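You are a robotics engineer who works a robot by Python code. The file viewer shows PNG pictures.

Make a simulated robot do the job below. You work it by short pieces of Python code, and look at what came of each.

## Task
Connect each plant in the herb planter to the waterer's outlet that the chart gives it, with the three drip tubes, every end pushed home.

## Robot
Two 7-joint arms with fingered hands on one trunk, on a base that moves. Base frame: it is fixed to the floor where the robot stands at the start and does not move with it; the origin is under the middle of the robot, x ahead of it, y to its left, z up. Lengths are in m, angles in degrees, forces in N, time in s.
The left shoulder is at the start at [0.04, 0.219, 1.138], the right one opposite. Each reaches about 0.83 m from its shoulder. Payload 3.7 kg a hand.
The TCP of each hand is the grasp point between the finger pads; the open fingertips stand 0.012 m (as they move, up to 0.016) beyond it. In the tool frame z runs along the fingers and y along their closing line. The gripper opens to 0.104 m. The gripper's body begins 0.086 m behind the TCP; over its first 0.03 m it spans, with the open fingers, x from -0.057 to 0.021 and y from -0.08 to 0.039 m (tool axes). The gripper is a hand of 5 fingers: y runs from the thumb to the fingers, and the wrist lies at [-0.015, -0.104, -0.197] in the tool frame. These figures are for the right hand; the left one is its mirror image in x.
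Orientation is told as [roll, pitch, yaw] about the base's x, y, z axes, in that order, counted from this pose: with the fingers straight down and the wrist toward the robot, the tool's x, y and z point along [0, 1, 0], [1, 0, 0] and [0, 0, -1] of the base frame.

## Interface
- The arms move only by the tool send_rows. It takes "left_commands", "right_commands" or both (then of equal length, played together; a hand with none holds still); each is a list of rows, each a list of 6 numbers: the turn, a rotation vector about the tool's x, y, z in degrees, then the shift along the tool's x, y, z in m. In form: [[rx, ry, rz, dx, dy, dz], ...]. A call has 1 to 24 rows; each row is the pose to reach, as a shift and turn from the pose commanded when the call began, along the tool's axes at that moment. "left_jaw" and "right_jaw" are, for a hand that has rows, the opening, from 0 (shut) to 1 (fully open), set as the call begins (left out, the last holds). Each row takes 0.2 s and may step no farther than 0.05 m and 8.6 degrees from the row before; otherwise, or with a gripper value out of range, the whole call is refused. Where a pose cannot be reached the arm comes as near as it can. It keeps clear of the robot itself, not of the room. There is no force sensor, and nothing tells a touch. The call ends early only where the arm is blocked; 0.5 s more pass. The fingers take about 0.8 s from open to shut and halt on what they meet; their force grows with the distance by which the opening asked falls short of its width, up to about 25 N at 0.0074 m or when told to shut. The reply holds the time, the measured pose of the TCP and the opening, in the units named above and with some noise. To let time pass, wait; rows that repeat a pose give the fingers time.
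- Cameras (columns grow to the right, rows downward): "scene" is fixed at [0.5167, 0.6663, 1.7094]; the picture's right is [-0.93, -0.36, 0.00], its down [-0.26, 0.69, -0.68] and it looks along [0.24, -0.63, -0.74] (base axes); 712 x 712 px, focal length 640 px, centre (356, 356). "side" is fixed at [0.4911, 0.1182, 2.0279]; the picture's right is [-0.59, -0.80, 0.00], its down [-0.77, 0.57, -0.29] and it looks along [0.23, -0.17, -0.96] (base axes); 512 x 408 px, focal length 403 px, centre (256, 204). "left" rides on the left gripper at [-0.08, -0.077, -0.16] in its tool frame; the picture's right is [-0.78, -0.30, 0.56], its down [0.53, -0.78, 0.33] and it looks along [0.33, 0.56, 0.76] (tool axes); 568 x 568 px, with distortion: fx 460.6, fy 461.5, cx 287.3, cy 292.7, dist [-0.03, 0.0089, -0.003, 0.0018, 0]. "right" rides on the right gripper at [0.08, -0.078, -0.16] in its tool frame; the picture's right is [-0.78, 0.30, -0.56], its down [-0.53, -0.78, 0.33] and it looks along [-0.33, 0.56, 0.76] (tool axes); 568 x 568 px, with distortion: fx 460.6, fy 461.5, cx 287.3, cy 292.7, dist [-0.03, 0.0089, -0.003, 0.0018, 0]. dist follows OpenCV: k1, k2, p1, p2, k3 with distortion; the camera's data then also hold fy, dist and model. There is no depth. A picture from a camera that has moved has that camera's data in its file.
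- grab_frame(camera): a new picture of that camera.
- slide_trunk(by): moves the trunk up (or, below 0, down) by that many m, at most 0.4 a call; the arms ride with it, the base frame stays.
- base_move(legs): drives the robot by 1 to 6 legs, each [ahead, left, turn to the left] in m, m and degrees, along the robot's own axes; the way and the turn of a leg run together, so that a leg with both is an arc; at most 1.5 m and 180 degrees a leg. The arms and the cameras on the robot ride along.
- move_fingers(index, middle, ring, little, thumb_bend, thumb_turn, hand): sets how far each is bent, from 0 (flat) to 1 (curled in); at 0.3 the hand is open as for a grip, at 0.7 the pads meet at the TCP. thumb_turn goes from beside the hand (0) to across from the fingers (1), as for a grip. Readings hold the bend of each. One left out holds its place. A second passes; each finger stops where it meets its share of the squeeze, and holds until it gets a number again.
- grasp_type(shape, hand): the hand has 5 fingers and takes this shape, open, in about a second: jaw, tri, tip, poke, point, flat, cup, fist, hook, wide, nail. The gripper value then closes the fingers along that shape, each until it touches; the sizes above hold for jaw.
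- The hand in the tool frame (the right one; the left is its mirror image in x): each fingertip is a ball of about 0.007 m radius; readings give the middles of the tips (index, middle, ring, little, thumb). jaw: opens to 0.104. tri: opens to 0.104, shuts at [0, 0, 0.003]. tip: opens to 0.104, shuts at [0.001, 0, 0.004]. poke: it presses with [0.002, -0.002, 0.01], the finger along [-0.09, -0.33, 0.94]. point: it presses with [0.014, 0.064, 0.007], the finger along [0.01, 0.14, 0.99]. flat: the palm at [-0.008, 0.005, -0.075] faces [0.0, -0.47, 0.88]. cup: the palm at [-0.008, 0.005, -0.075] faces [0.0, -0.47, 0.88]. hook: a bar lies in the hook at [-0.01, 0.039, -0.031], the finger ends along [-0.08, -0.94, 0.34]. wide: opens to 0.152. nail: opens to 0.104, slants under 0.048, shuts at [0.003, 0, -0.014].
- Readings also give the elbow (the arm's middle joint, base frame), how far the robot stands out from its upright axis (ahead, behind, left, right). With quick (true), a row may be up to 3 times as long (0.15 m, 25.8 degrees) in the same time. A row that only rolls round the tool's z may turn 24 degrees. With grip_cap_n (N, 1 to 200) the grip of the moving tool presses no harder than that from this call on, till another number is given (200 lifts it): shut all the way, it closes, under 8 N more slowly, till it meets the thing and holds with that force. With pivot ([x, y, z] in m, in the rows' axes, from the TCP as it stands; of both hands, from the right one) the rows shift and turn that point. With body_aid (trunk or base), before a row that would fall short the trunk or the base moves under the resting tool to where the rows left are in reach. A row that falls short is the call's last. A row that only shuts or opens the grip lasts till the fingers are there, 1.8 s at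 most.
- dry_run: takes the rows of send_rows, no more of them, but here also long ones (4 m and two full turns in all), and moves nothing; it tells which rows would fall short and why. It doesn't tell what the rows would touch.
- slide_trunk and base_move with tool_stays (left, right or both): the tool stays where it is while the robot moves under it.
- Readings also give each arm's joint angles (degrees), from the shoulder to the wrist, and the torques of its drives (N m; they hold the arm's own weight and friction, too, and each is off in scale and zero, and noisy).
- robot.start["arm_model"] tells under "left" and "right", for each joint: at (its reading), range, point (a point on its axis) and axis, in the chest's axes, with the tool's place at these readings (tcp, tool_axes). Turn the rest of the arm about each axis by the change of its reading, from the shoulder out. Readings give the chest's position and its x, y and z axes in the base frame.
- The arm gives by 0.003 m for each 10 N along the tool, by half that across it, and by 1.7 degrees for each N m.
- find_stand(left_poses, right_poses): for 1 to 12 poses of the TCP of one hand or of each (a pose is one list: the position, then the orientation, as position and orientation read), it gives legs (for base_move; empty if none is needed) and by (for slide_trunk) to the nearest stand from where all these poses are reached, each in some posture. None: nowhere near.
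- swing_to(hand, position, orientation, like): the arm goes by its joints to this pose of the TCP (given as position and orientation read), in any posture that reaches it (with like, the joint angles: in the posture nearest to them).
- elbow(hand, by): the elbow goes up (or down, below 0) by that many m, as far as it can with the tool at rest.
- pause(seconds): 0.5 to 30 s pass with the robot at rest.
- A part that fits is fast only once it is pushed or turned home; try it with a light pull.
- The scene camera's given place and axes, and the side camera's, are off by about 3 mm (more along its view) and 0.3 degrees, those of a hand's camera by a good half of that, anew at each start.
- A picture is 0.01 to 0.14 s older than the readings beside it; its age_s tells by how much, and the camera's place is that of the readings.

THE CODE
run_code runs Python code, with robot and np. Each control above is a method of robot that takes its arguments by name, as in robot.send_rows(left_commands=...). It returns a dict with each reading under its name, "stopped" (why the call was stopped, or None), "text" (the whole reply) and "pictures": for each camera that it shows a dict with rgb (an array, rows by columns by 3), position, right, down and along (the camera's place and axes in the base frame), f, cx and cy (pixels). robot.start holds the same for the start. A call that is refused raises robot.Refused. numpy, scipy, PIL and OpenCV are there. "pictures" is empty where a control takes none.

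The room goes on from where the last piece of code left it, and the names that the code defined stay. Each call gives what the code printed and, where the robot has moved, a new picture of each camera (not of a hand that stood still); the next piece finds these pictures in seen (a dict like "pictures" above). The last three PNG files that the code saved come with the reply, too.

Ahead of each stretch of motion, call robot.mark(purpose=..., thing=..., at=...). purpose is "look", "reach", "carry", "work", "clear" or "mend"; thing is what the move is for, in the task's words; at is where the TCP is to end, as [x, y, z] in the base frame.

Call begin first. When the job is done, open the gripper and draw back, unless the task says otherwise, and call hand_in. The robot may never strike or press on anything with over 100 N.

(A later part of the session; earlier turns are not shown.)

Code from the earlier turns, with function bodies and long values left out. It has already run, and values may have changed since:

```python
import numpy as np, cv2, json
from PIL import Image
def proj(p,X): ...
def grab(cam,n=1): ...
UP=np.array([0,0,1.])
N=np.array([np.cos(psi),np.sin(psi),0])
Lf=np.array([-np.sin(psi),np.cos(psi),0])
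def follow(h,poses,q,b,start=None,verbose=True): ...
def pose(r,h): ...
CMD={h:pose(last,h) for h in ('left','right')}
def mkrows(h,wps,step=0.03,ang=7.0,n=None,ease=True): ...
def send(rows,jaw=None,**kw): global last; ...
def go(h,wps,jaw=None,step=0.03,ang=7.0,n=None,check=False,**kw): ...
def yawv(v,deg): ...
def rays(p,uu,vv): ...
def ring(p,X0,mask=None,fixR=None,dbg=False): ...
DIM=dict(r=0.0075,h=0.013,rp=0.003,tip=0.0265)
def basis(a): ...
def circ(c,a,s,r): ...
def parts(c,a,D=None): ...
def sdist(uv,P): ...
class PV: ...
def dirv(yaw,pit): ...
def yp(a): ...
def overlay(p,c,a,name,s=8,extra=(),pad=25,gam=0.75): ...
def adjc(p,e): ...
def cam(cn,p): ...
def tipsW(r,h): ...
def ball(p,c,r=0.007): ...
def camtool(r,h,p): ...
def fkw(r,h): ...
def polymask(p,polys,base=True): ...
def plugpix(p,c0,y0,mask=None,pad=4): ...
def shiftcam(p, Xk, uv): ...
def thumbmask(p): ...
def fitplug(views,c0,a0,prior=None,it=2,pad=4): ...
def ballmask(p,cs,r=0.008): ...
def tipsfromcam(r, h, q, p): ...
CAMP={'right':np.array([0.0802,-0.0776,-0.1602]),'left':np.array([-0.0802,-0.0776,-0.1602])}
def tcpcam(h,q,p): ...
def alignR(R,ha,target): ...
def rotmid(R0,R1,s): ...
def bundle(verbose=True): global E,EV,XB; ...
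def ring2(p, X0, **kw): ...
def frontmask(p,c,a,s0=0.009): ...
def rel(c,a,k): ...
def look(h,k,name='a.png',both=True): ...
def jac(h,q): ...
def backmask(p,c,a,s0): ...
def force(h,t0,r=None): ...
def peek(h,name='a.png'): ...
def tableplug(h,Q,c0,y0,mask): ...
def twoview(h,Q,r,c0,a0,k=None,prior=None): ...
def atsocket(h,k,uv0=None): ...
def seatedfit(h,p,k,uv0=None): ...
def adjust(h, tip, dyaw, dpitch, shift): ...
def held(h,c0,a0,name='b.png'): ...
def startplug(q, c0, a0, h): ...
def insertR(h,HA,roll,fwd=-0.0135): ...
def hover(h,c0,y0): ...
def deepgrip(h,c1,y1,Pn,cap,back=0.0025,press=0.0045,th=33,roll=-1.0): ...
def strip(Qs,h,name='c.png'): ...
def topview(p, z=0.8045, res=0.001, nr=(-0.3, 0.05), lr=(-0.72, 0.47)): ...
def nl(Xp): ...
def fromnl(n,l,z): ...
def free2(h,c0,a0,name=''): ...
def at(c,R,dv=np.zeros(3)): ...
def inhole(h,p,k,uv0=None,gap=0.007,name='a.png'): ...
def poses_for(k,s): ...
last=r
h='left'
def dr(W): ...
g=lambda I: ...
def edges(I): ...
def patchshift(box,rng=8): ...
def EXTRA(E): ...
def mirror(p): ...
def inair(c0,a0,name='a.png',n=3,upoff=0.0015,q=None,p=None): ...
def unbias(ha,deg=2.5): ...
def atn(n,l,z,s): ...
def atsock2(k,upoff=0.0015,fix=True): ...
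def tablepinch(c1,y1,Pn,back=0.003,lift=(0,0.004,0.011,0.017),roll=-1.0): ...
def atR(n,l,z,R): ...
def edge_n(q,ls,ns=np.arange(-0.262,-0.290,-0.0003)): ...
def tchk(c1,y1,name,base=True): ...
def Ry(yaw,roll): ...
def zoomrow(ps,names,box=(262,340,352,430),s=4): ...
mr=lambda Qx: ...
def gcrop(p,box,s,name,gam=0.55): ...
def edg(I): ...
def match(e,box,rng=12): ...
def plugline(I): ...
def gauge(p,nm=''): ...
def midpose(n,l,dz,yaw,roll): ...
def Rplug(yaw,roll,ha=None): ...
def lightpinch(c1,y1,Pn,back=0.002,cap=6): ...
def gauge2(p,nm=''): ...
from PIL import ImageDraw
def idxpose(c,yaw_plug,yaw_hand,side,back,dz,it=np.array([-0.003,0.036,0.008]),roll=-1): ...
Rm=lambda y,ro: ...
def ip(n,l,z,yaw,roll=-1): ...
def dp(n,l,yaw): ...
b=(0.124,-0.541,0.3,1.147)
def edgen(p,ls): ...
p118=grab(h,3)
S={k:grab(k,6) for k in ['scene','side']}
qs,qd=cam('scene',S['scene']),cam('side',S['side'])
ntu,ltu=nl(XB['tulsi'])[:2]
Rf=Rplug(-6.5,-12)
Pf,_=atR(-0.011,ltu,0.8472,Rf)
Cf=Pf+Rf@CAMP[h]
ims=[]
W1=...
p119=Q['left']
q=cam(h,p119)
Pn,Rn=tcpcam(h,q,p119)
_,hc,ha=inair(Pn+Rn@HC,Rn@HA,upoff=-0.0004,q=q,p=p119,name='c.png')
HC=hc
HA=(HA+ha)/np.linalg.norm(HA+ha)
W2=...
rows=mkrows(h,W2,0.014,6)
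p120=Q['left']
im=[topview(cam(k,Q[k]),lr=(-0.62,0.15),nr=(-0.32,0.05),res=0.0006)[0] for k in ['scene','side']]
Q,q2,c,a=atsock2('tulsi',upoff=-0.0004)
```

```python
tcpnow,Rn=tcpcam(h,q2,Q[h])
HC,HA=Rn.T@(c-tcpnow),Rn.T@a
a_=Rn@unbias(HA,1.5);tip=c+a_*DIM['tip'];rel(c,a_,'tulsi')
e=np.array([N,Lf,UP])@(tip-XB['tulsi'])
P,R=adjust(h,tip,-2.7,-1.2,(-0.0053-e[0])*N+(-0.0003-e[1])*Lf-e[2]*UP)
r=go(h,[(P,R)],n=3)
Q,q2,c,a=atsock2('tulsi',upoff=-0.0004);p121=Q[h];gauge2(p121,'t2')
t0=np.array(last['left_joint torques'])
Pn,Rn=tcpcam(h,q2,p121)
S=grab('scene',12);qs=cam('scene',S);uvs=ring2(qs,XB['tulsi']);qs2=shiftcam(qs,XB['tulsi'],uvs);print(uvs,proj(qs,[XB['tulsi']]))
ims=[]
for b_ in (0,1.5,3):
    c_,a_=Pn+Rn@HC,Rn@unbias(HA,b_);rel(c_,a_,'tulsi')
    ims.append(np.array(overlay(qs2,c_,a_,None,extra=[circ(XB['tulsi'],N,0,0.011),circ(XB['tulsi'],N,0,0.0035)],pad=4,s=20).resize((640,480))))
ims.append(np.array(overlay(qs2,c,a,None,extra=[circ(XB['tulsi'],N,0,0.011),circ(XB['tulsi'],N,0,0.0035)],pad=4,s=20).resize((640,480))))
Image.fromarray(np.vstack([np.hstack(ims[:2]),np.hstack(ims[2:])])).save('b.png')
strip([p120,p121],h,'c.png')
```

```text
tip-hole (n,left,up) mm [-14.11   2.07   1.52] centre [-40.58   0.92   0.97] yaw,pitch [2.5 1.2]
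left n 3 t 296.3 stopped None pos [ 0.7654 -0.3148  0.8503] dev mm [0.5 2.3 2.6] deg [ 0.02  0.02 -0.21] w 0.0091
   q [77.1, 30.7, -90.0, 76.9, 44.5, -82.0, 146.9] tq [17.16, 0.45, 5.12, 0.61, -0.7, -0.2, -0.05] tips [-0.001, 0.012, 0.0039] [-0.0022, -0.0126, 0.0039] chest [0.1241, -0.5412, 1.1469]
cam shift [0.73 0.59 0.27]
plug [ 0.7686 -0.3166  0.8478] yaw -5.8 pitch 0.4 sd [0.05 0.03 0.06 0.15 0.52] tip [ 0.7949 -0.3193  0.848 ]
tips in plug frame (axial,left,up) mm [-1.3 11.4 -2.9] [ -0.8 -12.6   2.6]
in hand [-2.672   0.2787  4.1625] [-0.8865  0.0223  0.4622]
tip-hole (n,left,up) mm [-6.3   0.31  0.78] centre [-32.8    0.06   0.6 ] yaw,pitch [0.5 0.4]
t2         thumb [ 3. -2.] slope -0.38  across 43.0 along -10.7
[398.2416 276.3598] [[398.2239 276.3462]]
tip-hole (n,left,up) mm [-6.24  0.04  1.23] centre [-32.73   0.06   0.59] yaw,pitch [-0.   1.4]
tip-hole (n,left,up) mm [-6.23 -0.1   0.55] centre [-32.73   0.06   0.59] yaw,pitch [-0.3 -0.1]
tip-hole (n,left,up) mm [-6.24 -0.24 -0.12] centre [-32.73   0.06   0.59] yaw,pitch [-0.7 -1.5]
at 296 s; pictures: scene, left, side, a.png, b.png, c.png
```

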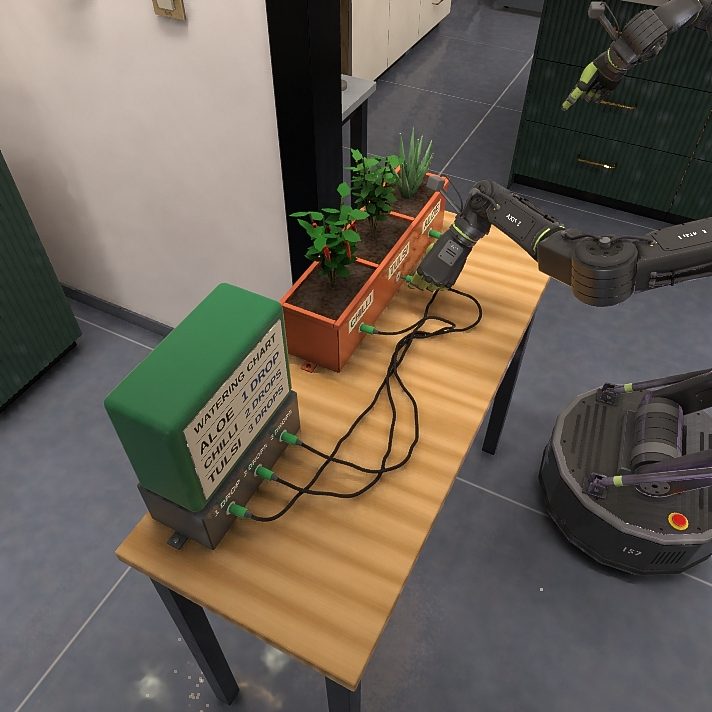

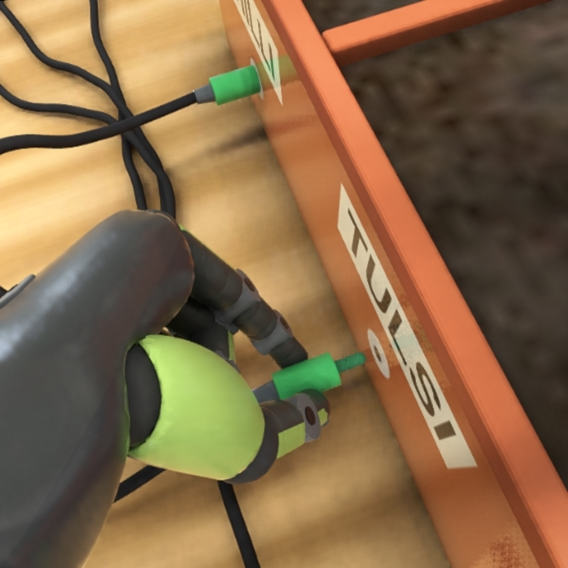

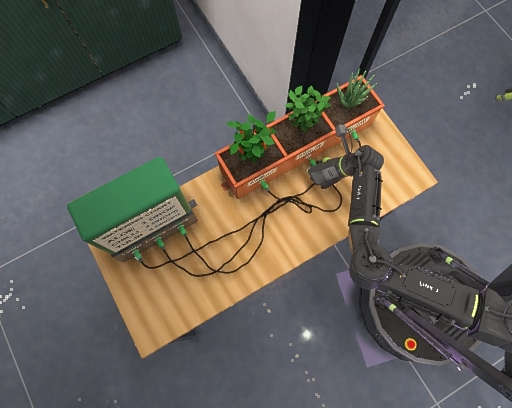

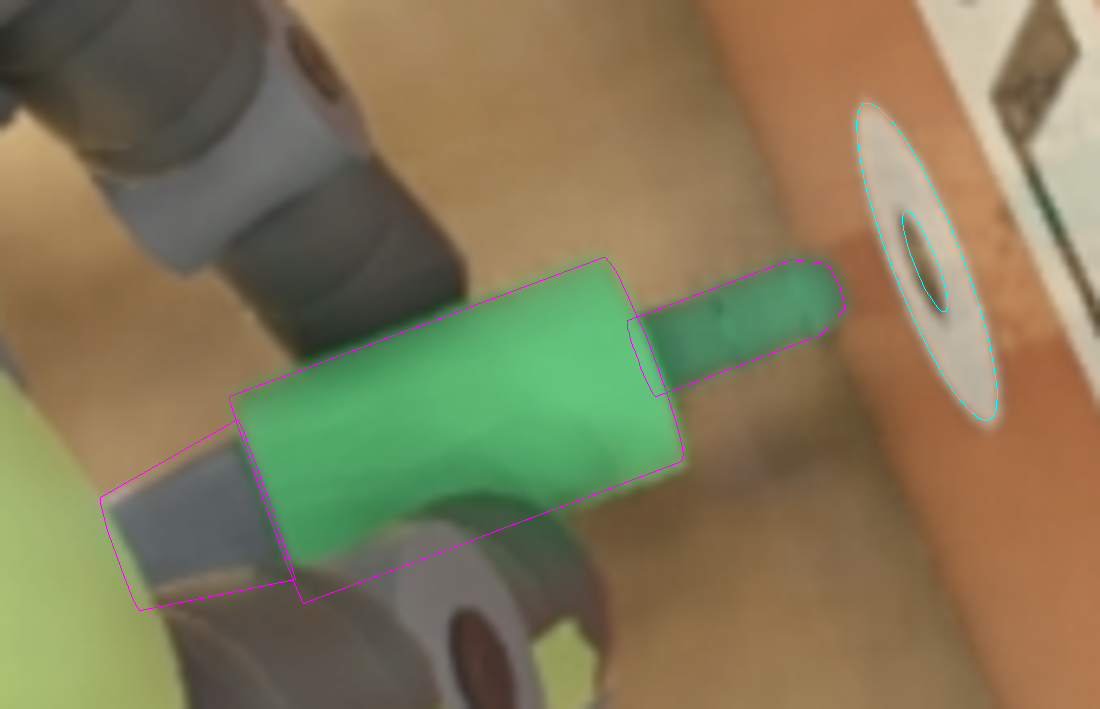

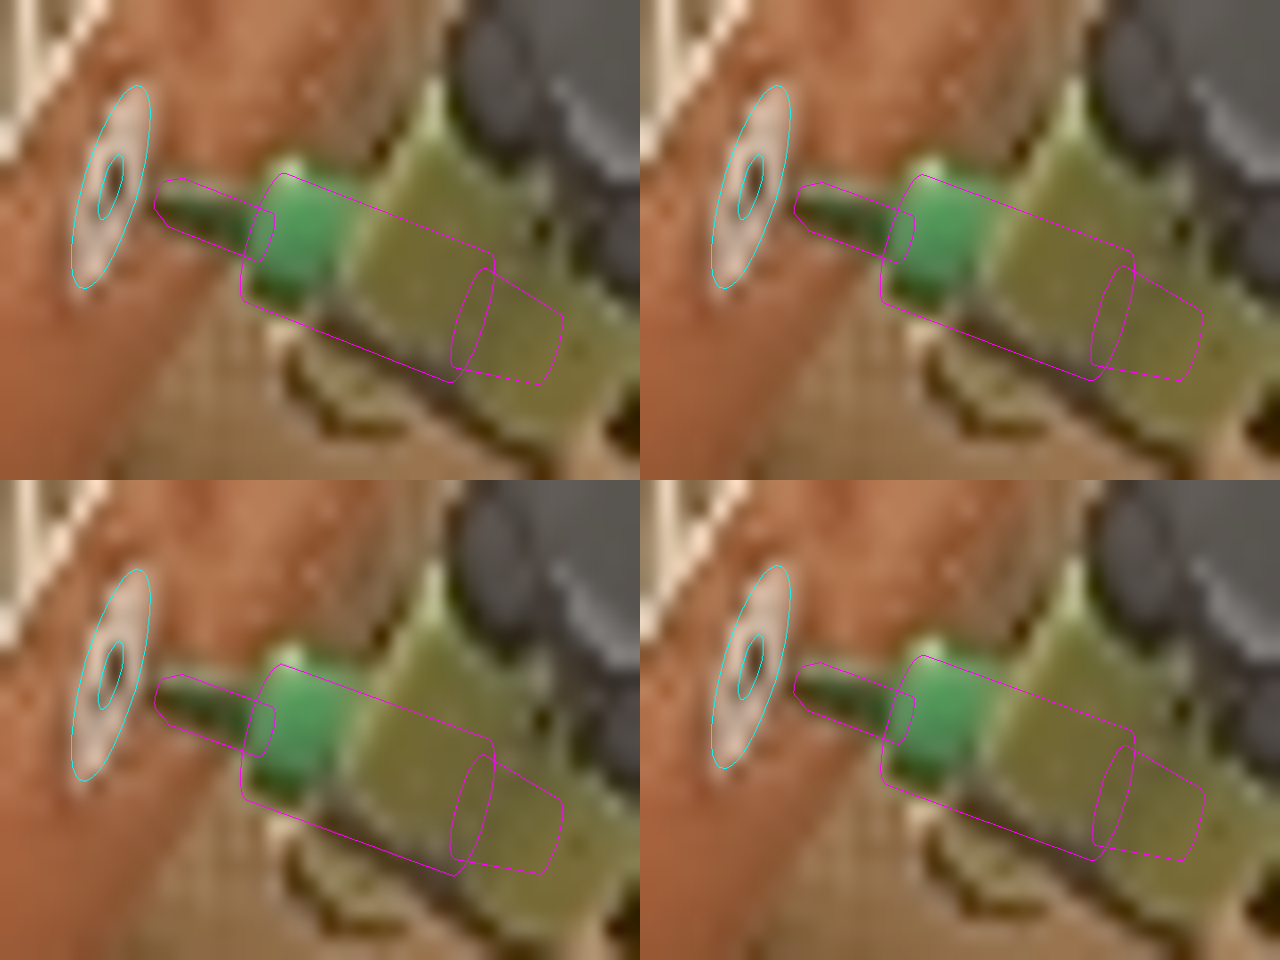

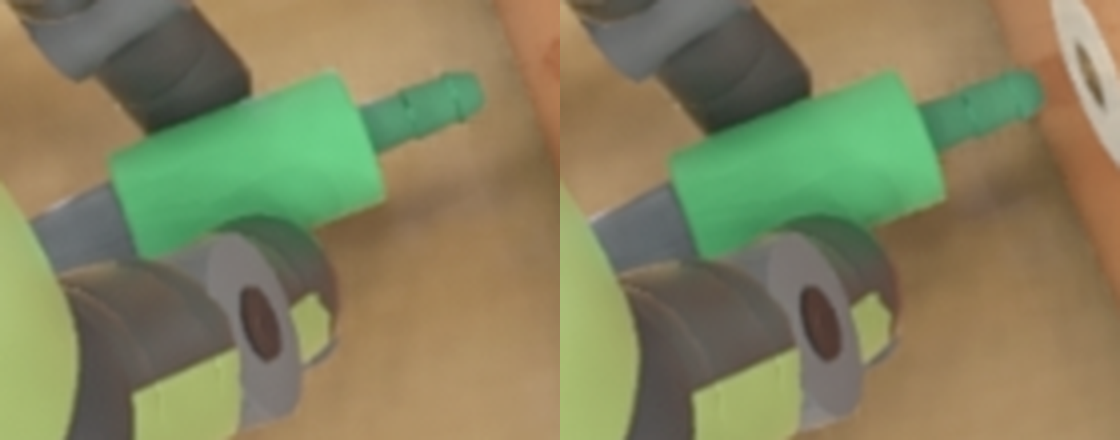

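```python
robot.mark(purpose='work',thing='push the tube end home in the tulsi inlet',at=[float(x) for x in (XB['tulsi']-0.016*N)])
P,R=CMD[h]
r=go(h,[(P+0.004*N-0.0005*UP,R),(P+0.010*N-0.0005*UP,R),(P+0.0175*N-0.0014*Lf-0.0007*UP,R)],n=7,step=0.003);force(h,t0)
Q=peek(h,'b.png');p122=Q[h]
c,a=inhole(h,p122,'tulsi',gap=0.007);gauge2(p122,'push')
```

```text
left n 7 t 298.2 stopped None pos [ 0.7805 -0.3191  0.8475] dev mm [-1.7  1.3  0.5] deg [0.14 0.11 0.17] w 0.0092
   q [77.0, 27.6, -89.5, 70.8, 44.7, -80.5, 144.6] tq [18.87, -1.11, 5.58, 0.42, -1.22, 0.91, 0.11] tips [-0.001, 0.012, 0.0039] [-0.0003, -0.0116, 0.002] chest [0.1223, -0.5407, 1.1467]
force n,l,up [ 6.6 -1.1 -1.1]
plug [ 0.7816 -0.3197  0.8463] yaw -6.2 pitch 1.1 sd [0.08 0.08 0.32 0.25 0.79] tip [ 0.8079 -0.3226  0.8469]
tip-hole (n,left,up) mm [ 6.97 -1.55 -0.36] centre [-19.53  -1.58  -0.88] yaw,pitch [0.1 1.1]
gap mm 6.5 tcp [-22.   -2.2   1.3]
tips rel hole [-19.1   8.9  -4. ] [-20.9 -13.9   2.1]
push       thumb [-2.   -4.75] slope -0.37  across 41.0 along -9.5
at 298 s; pictures: scene, left, side, b.png, a.png
```

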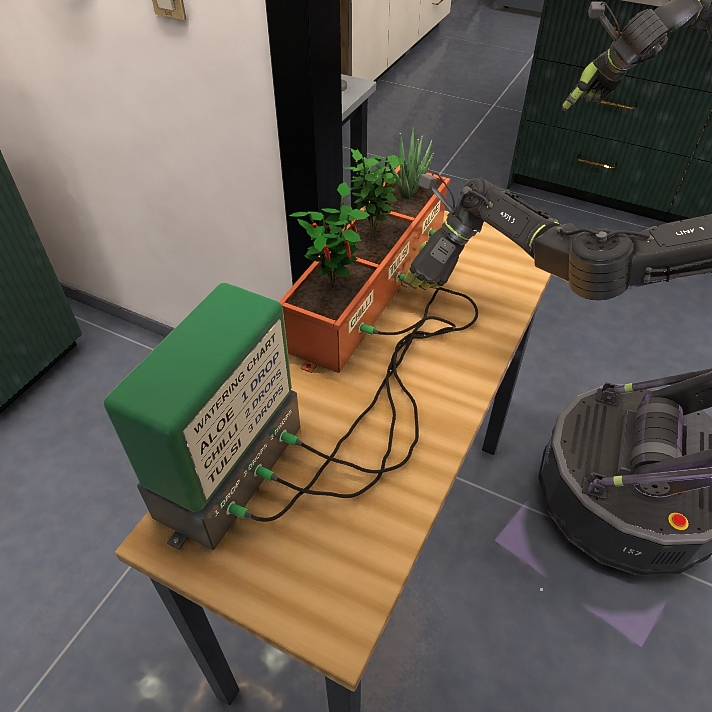

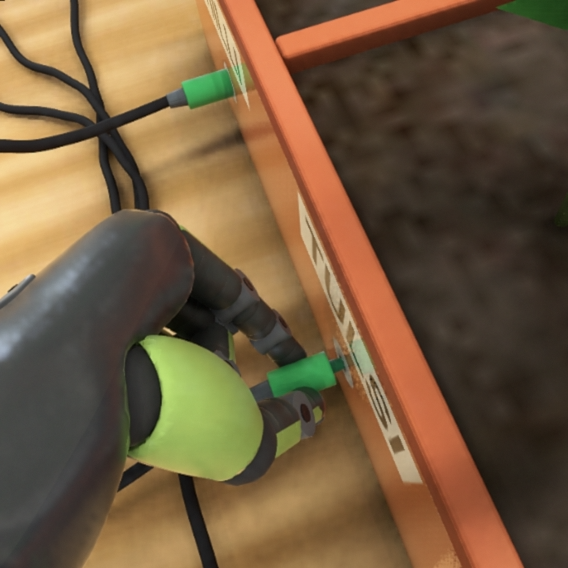

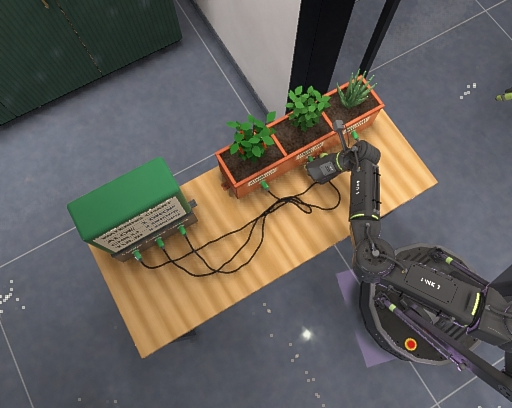

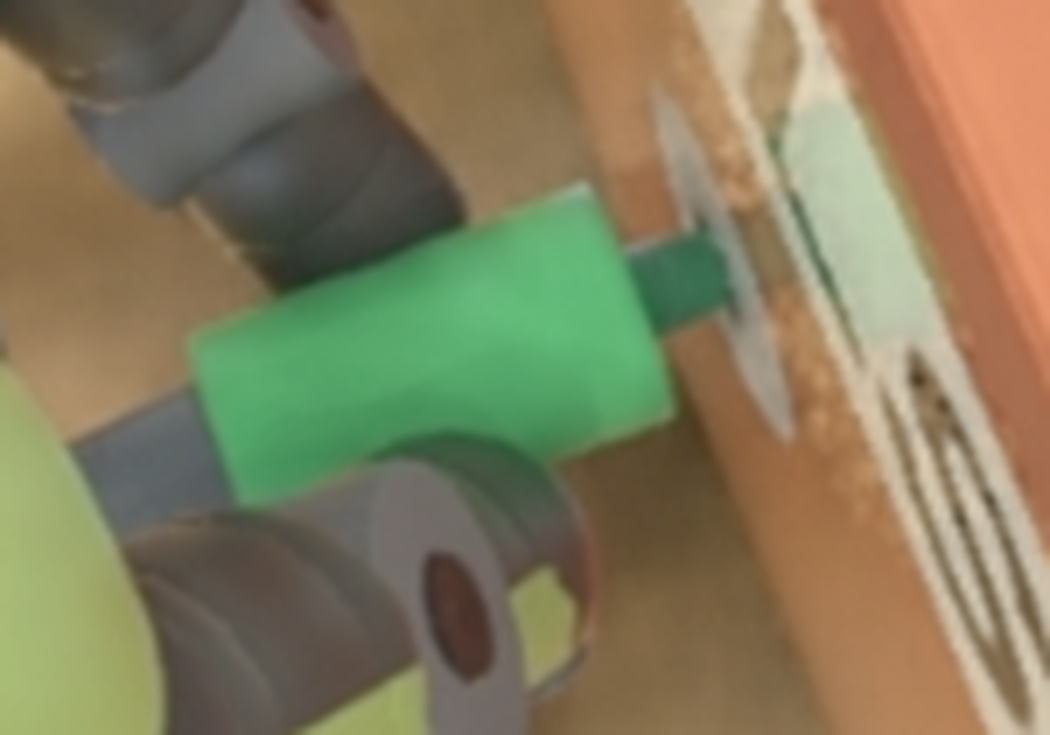

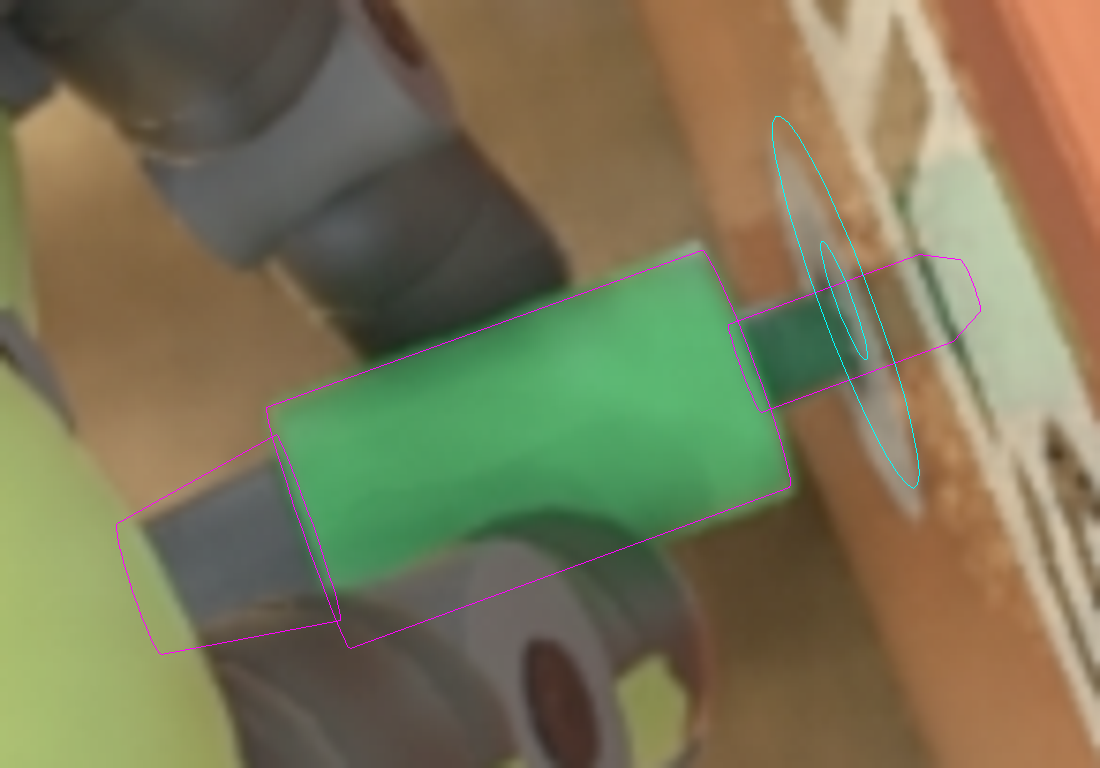

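```python
P,R=CMD[h]
r=go(h,[(P+0.0095*N-0.0008*Lf+0.0003*UP,R)],n=4);force(h,t0)
Q=peek(h,'b.png');p123=Q[h]
c,a=inhole(h,p123,'tulsi',gap=0.0005)
```

```text
left n 4 t 299.5 stopped None pos [ 0.7865 -0.3191  0.8478] dev mm [-5.   3.1  0.5] deg [0.27 0.39 0.21] w 0.0083
   q [77.1, 26.1, -89.2, 67.8, 45.1, -80.0, 143.1] tq [21.56, -2.53, 6.3, 0.65, -1.66, 2.16, 0.21] tips [-0.0005, 0.0133, 0.0038] [0.0009, -0.0096, 0.0016] chest [0.1226, -0.5404, 1.1461]
force n,l,up [12.5 -3.  -0.9]
plug [ 0.788  -0.3202  0.8469] yaw -7.2 pitch 1.3 sd [0.1  0.1  0.39 0.32 0.91] tip [ 0.8143 -0.3235  0.8475]
tip-hole (n,left,up) mm [13.39 -1.78  0.27] centre [-13.1   -1.39  -0.36] yaw,pitch [-0.9  1.3]
gap mm 0.1 tcp [-14.7  -2.    1. ]
tips rel hole [-12.4  10.3  -4.7] [-14.8 -11.8   1.2]
at 300 s; pictures: scene, left, side, b.png, a.png
```

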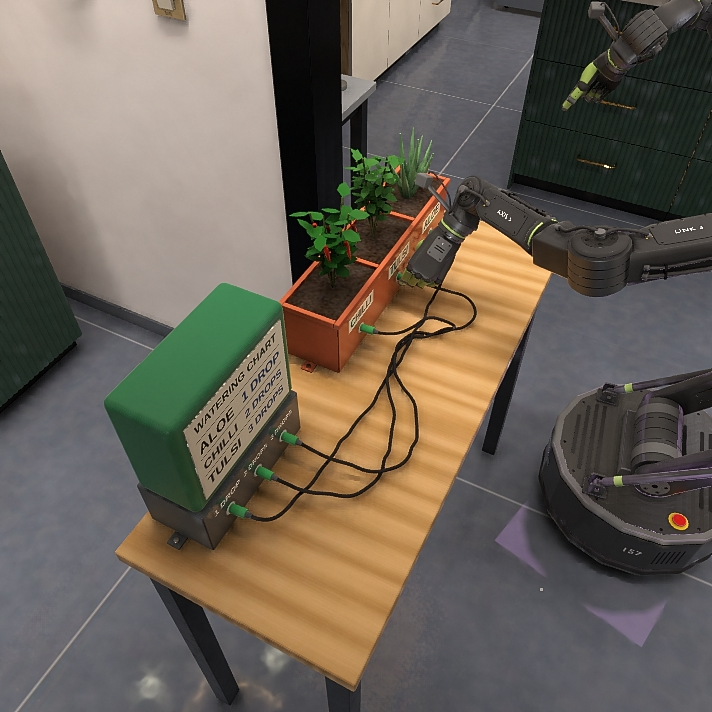

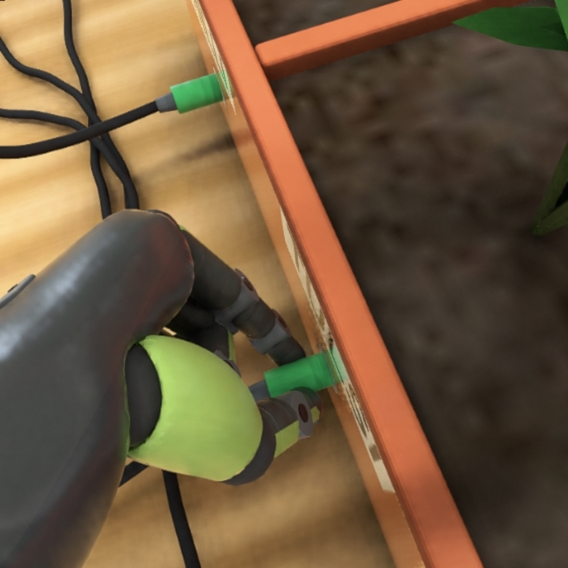

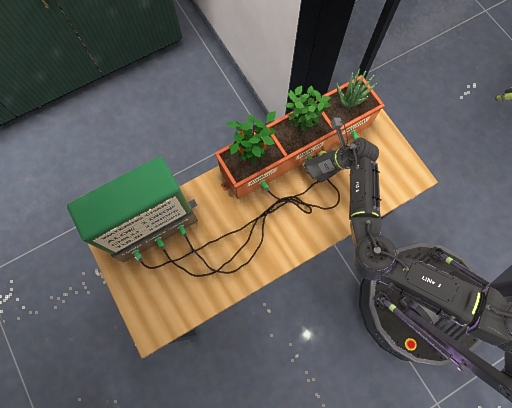

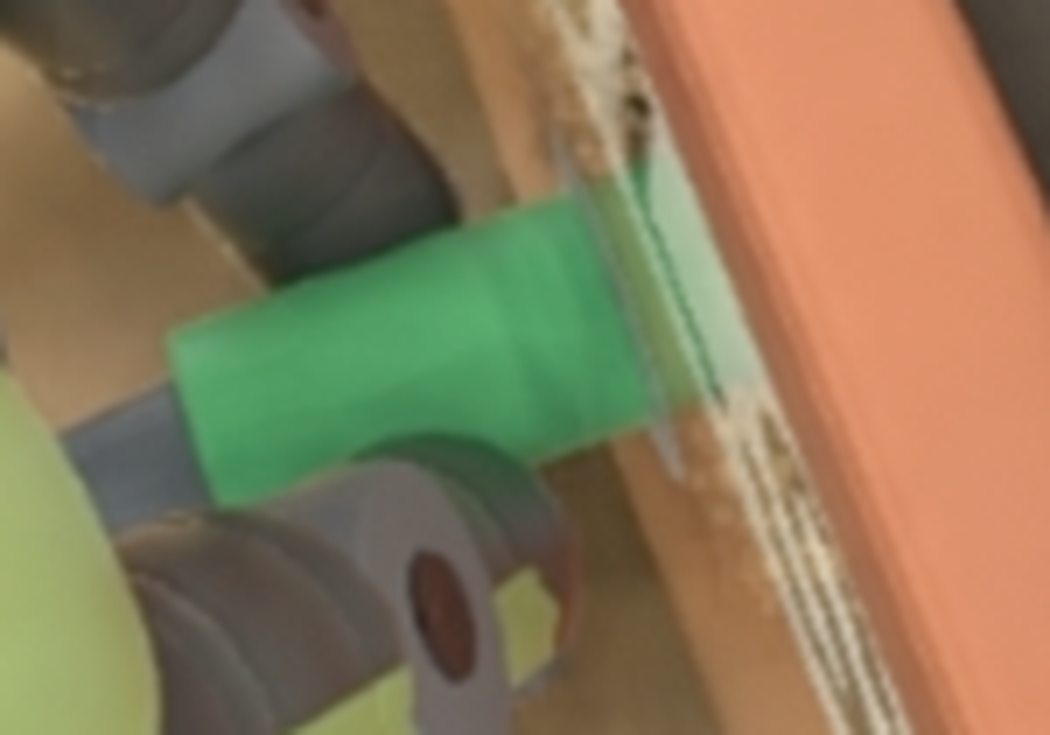

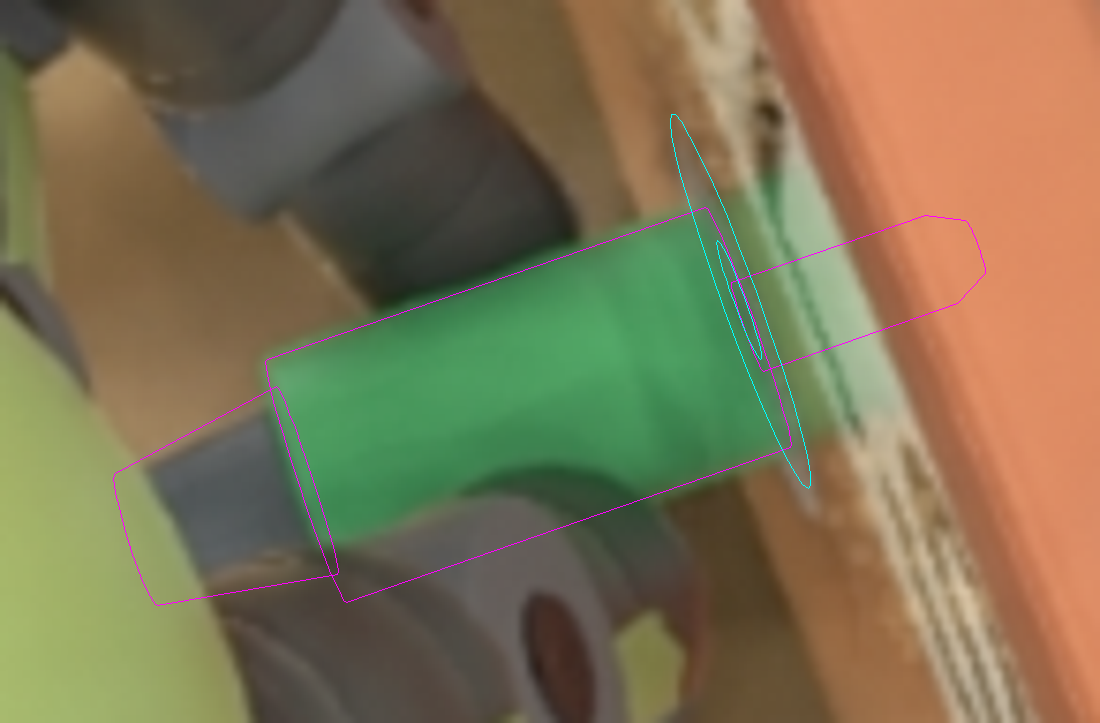

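```python
P,R=CMD[h]
r=go(h,[(P+0.002*N-0.0003*Lf+0.0004*UP,R)],n=2);force(h,t0)
Q=peek(h,'c.png')
P,R=CMD[h]
r=go(h,[(P-0.013*N+0.003*Lf-0.0005*UP,R)],n=4);force(h,t0)
Q=peek(h,'b.png');p124=Q[h]
c,a=inhole(h,p124,'tulsi',gap=0.0)
```

```text
left n 2 t 300.4 stopped None pos [ 0.7876 -0.3198  0.8471] dev mm [-5.9  2.9 -0.6] deg [0.28 0.48 0.19] w 0.0083
   q [77.1, 25.8, -89.1, 67.1, 45.1, -79.8, 142.8] tq [21.84, -2.23, 6.74, -0.54, -2.12, 2.52, 0.28] tips [-0.0007, 0.0118, 0.0044] [0.0009, -0.0096, 0.0016] chest [0.1217, -0.5401, 1.1469]
force n,l,up [16.5 -1.6 -2.3]
left n 4 t 301.7 stopped None pos [ 0.7837 -0.3204  0.8473] dev mm [ 2.8 -2.1  0.1] deg [-0.01 -0.27 -0.34] w 0.0083
   q [76.8, 27.9, -88.9, 71.4, 44.1, -80.4, 144.6] tq [16.55, 0.87, 4.25, 2.43, 0.12, -1.33, -0.11] tips [-0.0007, 0.0118, 0.0044] [-0.0033, -0.011, 0.0018] chest [0.126, -0.5408, 1.1471]
force n,l,up [-9.  -0.7  3.7]
plug [ 0.7883 -0.3198  0.847 ] yaw -4.6 pitch 1.4 sd [0.12 0.1  0.39 0.32 0.9 ] tip [ 0.8147 -0.3219  0.8476]
tip-hole (n,left,up) mm [13.6  -0.14  0.41] centre [-12.88  -0.94  -0.24] yaw,pitch [1.7 1.4]
gap mm -0.1 tcp [-17.7  -1.2   0.6]
tips rel hole [-14.8   9.6  -5.2] [-14.2 -12.1   2.8]
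at 302 s; pictures: scene, left, side, c.png, b.png, a.png
```

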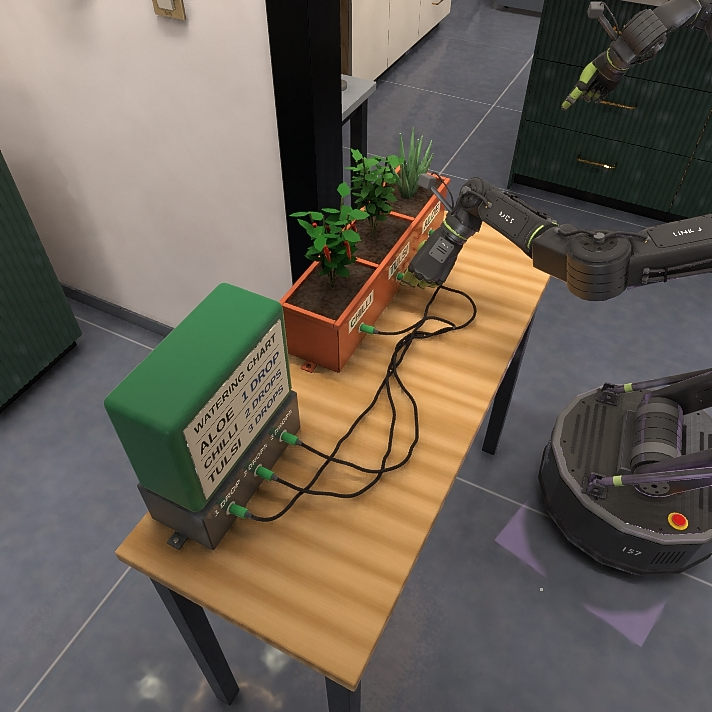

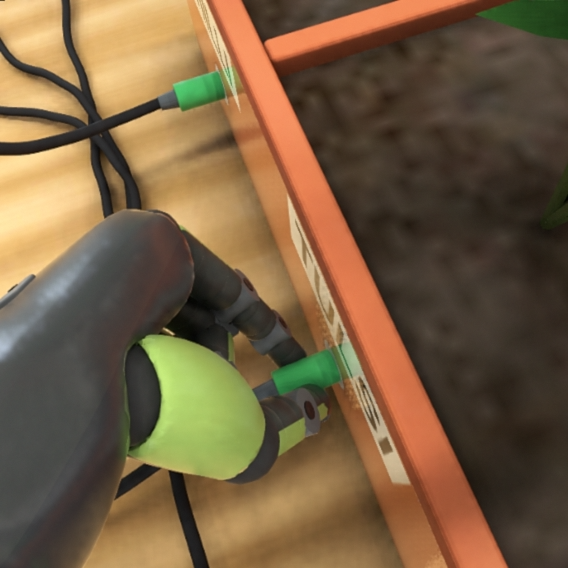

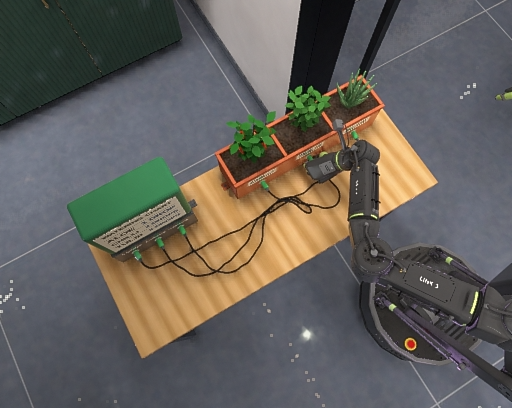

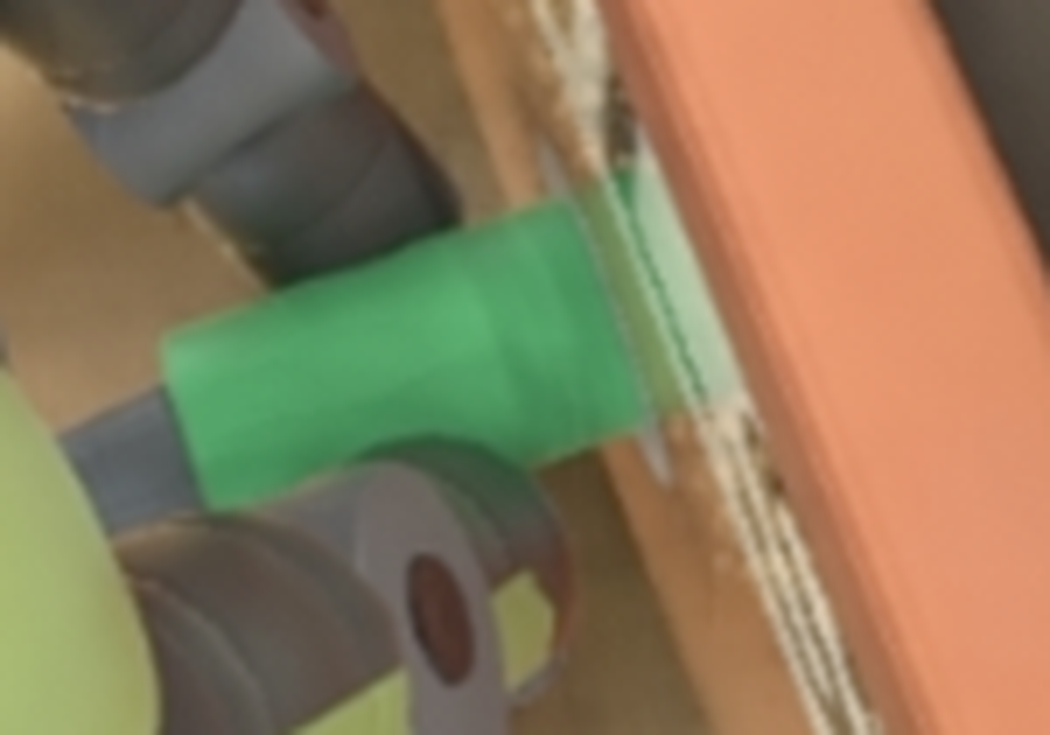

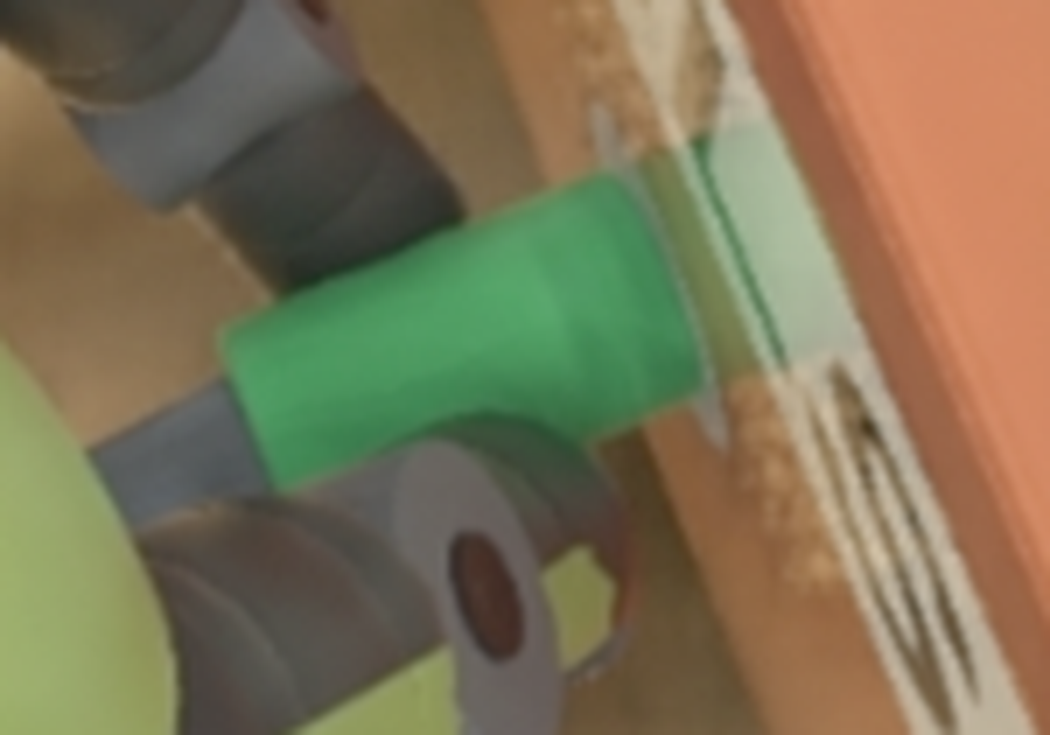

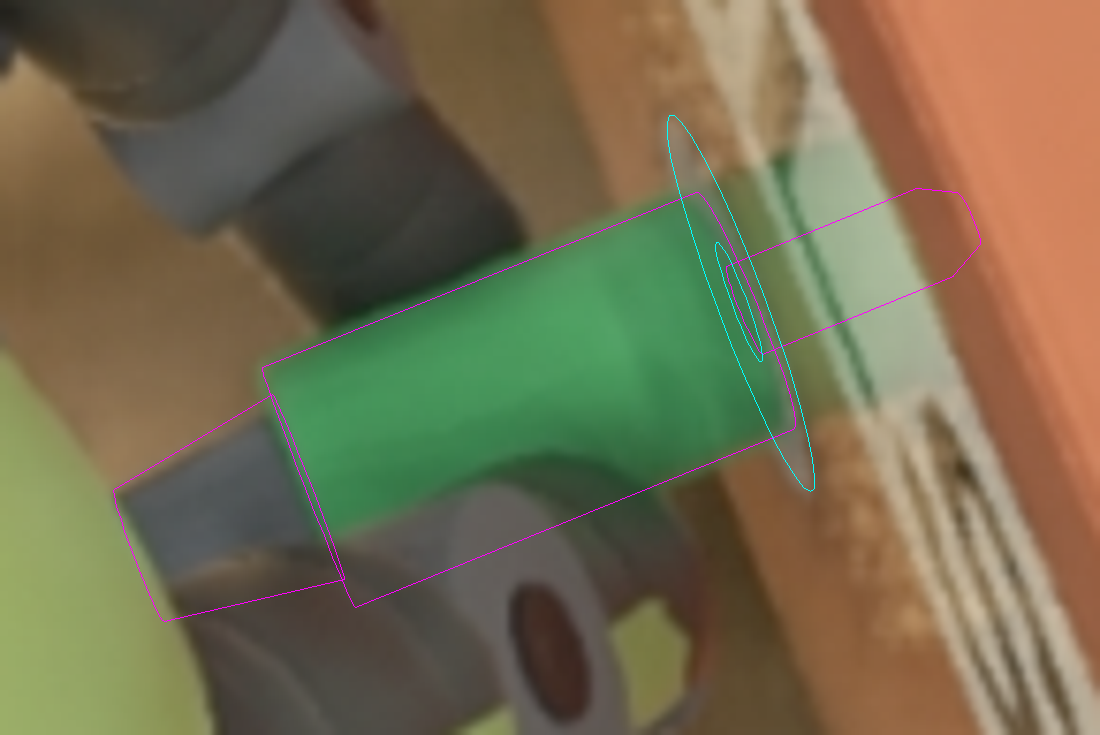

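```python
P0,R0=CMD[h]
Pe,Re=fromnl(-0.24,-0.20,1.00),Rm(-30,-6)
robot.mark(purpose='clear',thing='tube end seated in the tulsi inlet',at=[float(x) for x in Pe])
first=np.array([np.r_[0,0,0,R0.T@v] for v in (0.004*N-0.0015*Lf,0.004*N-0.0015*Lf,0.003*N-0.0015*Lf+0.003*UP,-0.001*N-0.002*Lf+0.017*UP)])
W=[(P0-0.001*N-0.002*Lf+0.017*UP,R0),(P0-0.012*N-0.002*Lf+0.045*UP,R0),(fromnl(-0.11,-0.22,0.955),Rm(-16,-9)),(Pe,Re)]
rest=mkrows(h,W,0.028,7,n=14,ease=True)
rest=np.array([x for x in rest if (R0@x[3:])[2]>0.024])
rows=np.vstack([first,rest]);print(len(rows),np.round(np.linalg.norm(np.diff(rows[:,3:],axis=0),axis=1),3),robot.dry_run(left_commands=rows.tolist())['text'][:60])
r=send({h:rows},{h:1.0})
S={k:grab(k,8) for k in ['scene','side','left']}
qs,qd=cam('scene',S['scene']),cam('side',S['side'])
ims=[]
for k in ['o1','o2','o3','aloe','chilli','tulsi']:
    c_=XB[k]-0.013*N
    im=overlay(qs,c_,N,None,extra=[circ(XB[k],N,0,0.011)],pad=7,s=14).resize((420,330));ImageDraw.Draw(im).text((5,5),k,fill=(255,255,0));ims.append(np.array(im))
Image.fromarray(np.vstack([np.hstack(ims[:3]),np.hstack(ims[3:])])).save('a.png')
im=[topview(x,lr=(-0.60,0.47),nr=(-0.30,0.05),res=0.0008)[0] for x in (qs,qd)]
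Image.fromarray(np.vstack(im)).save('b.png')
Image.fromarray(S['scene']['rgb']).crop((90,110,580,620)).resize((1225,1275),Image.LANCZOS).save('c.png')
```

```text
17 [0.    0.003 0.015 0.017 0.022 0.022 0.023 0.023 0.022 0.021 0.022 0.022 0.022 0.023 0.023 0.01 ] every row is in reach
left fingertips at the last pose, as n
left n 17 t 305.6 stopped None pos [ 0.5648 -0.2596  1.0021] dev mm [-1.1  4.1  2.1] deg [-0.15 -0.26 -0.07] w 0.0973
   q [87.2, 73.4, -82.5, 137.7, 49.4, -88.1, 136.2] tq [8.84, -0.07, 4.86, -0.31, -0.76, 0.17, -0.02] tips [-0.0002, 0.0591, 0.0021] [-0.0002, -0.0582, 0.0012] chest [0.1222, -0.5402, 1.1499]
at 307 s; pictures: scene, left, side, a.png, b.png, c.png
```

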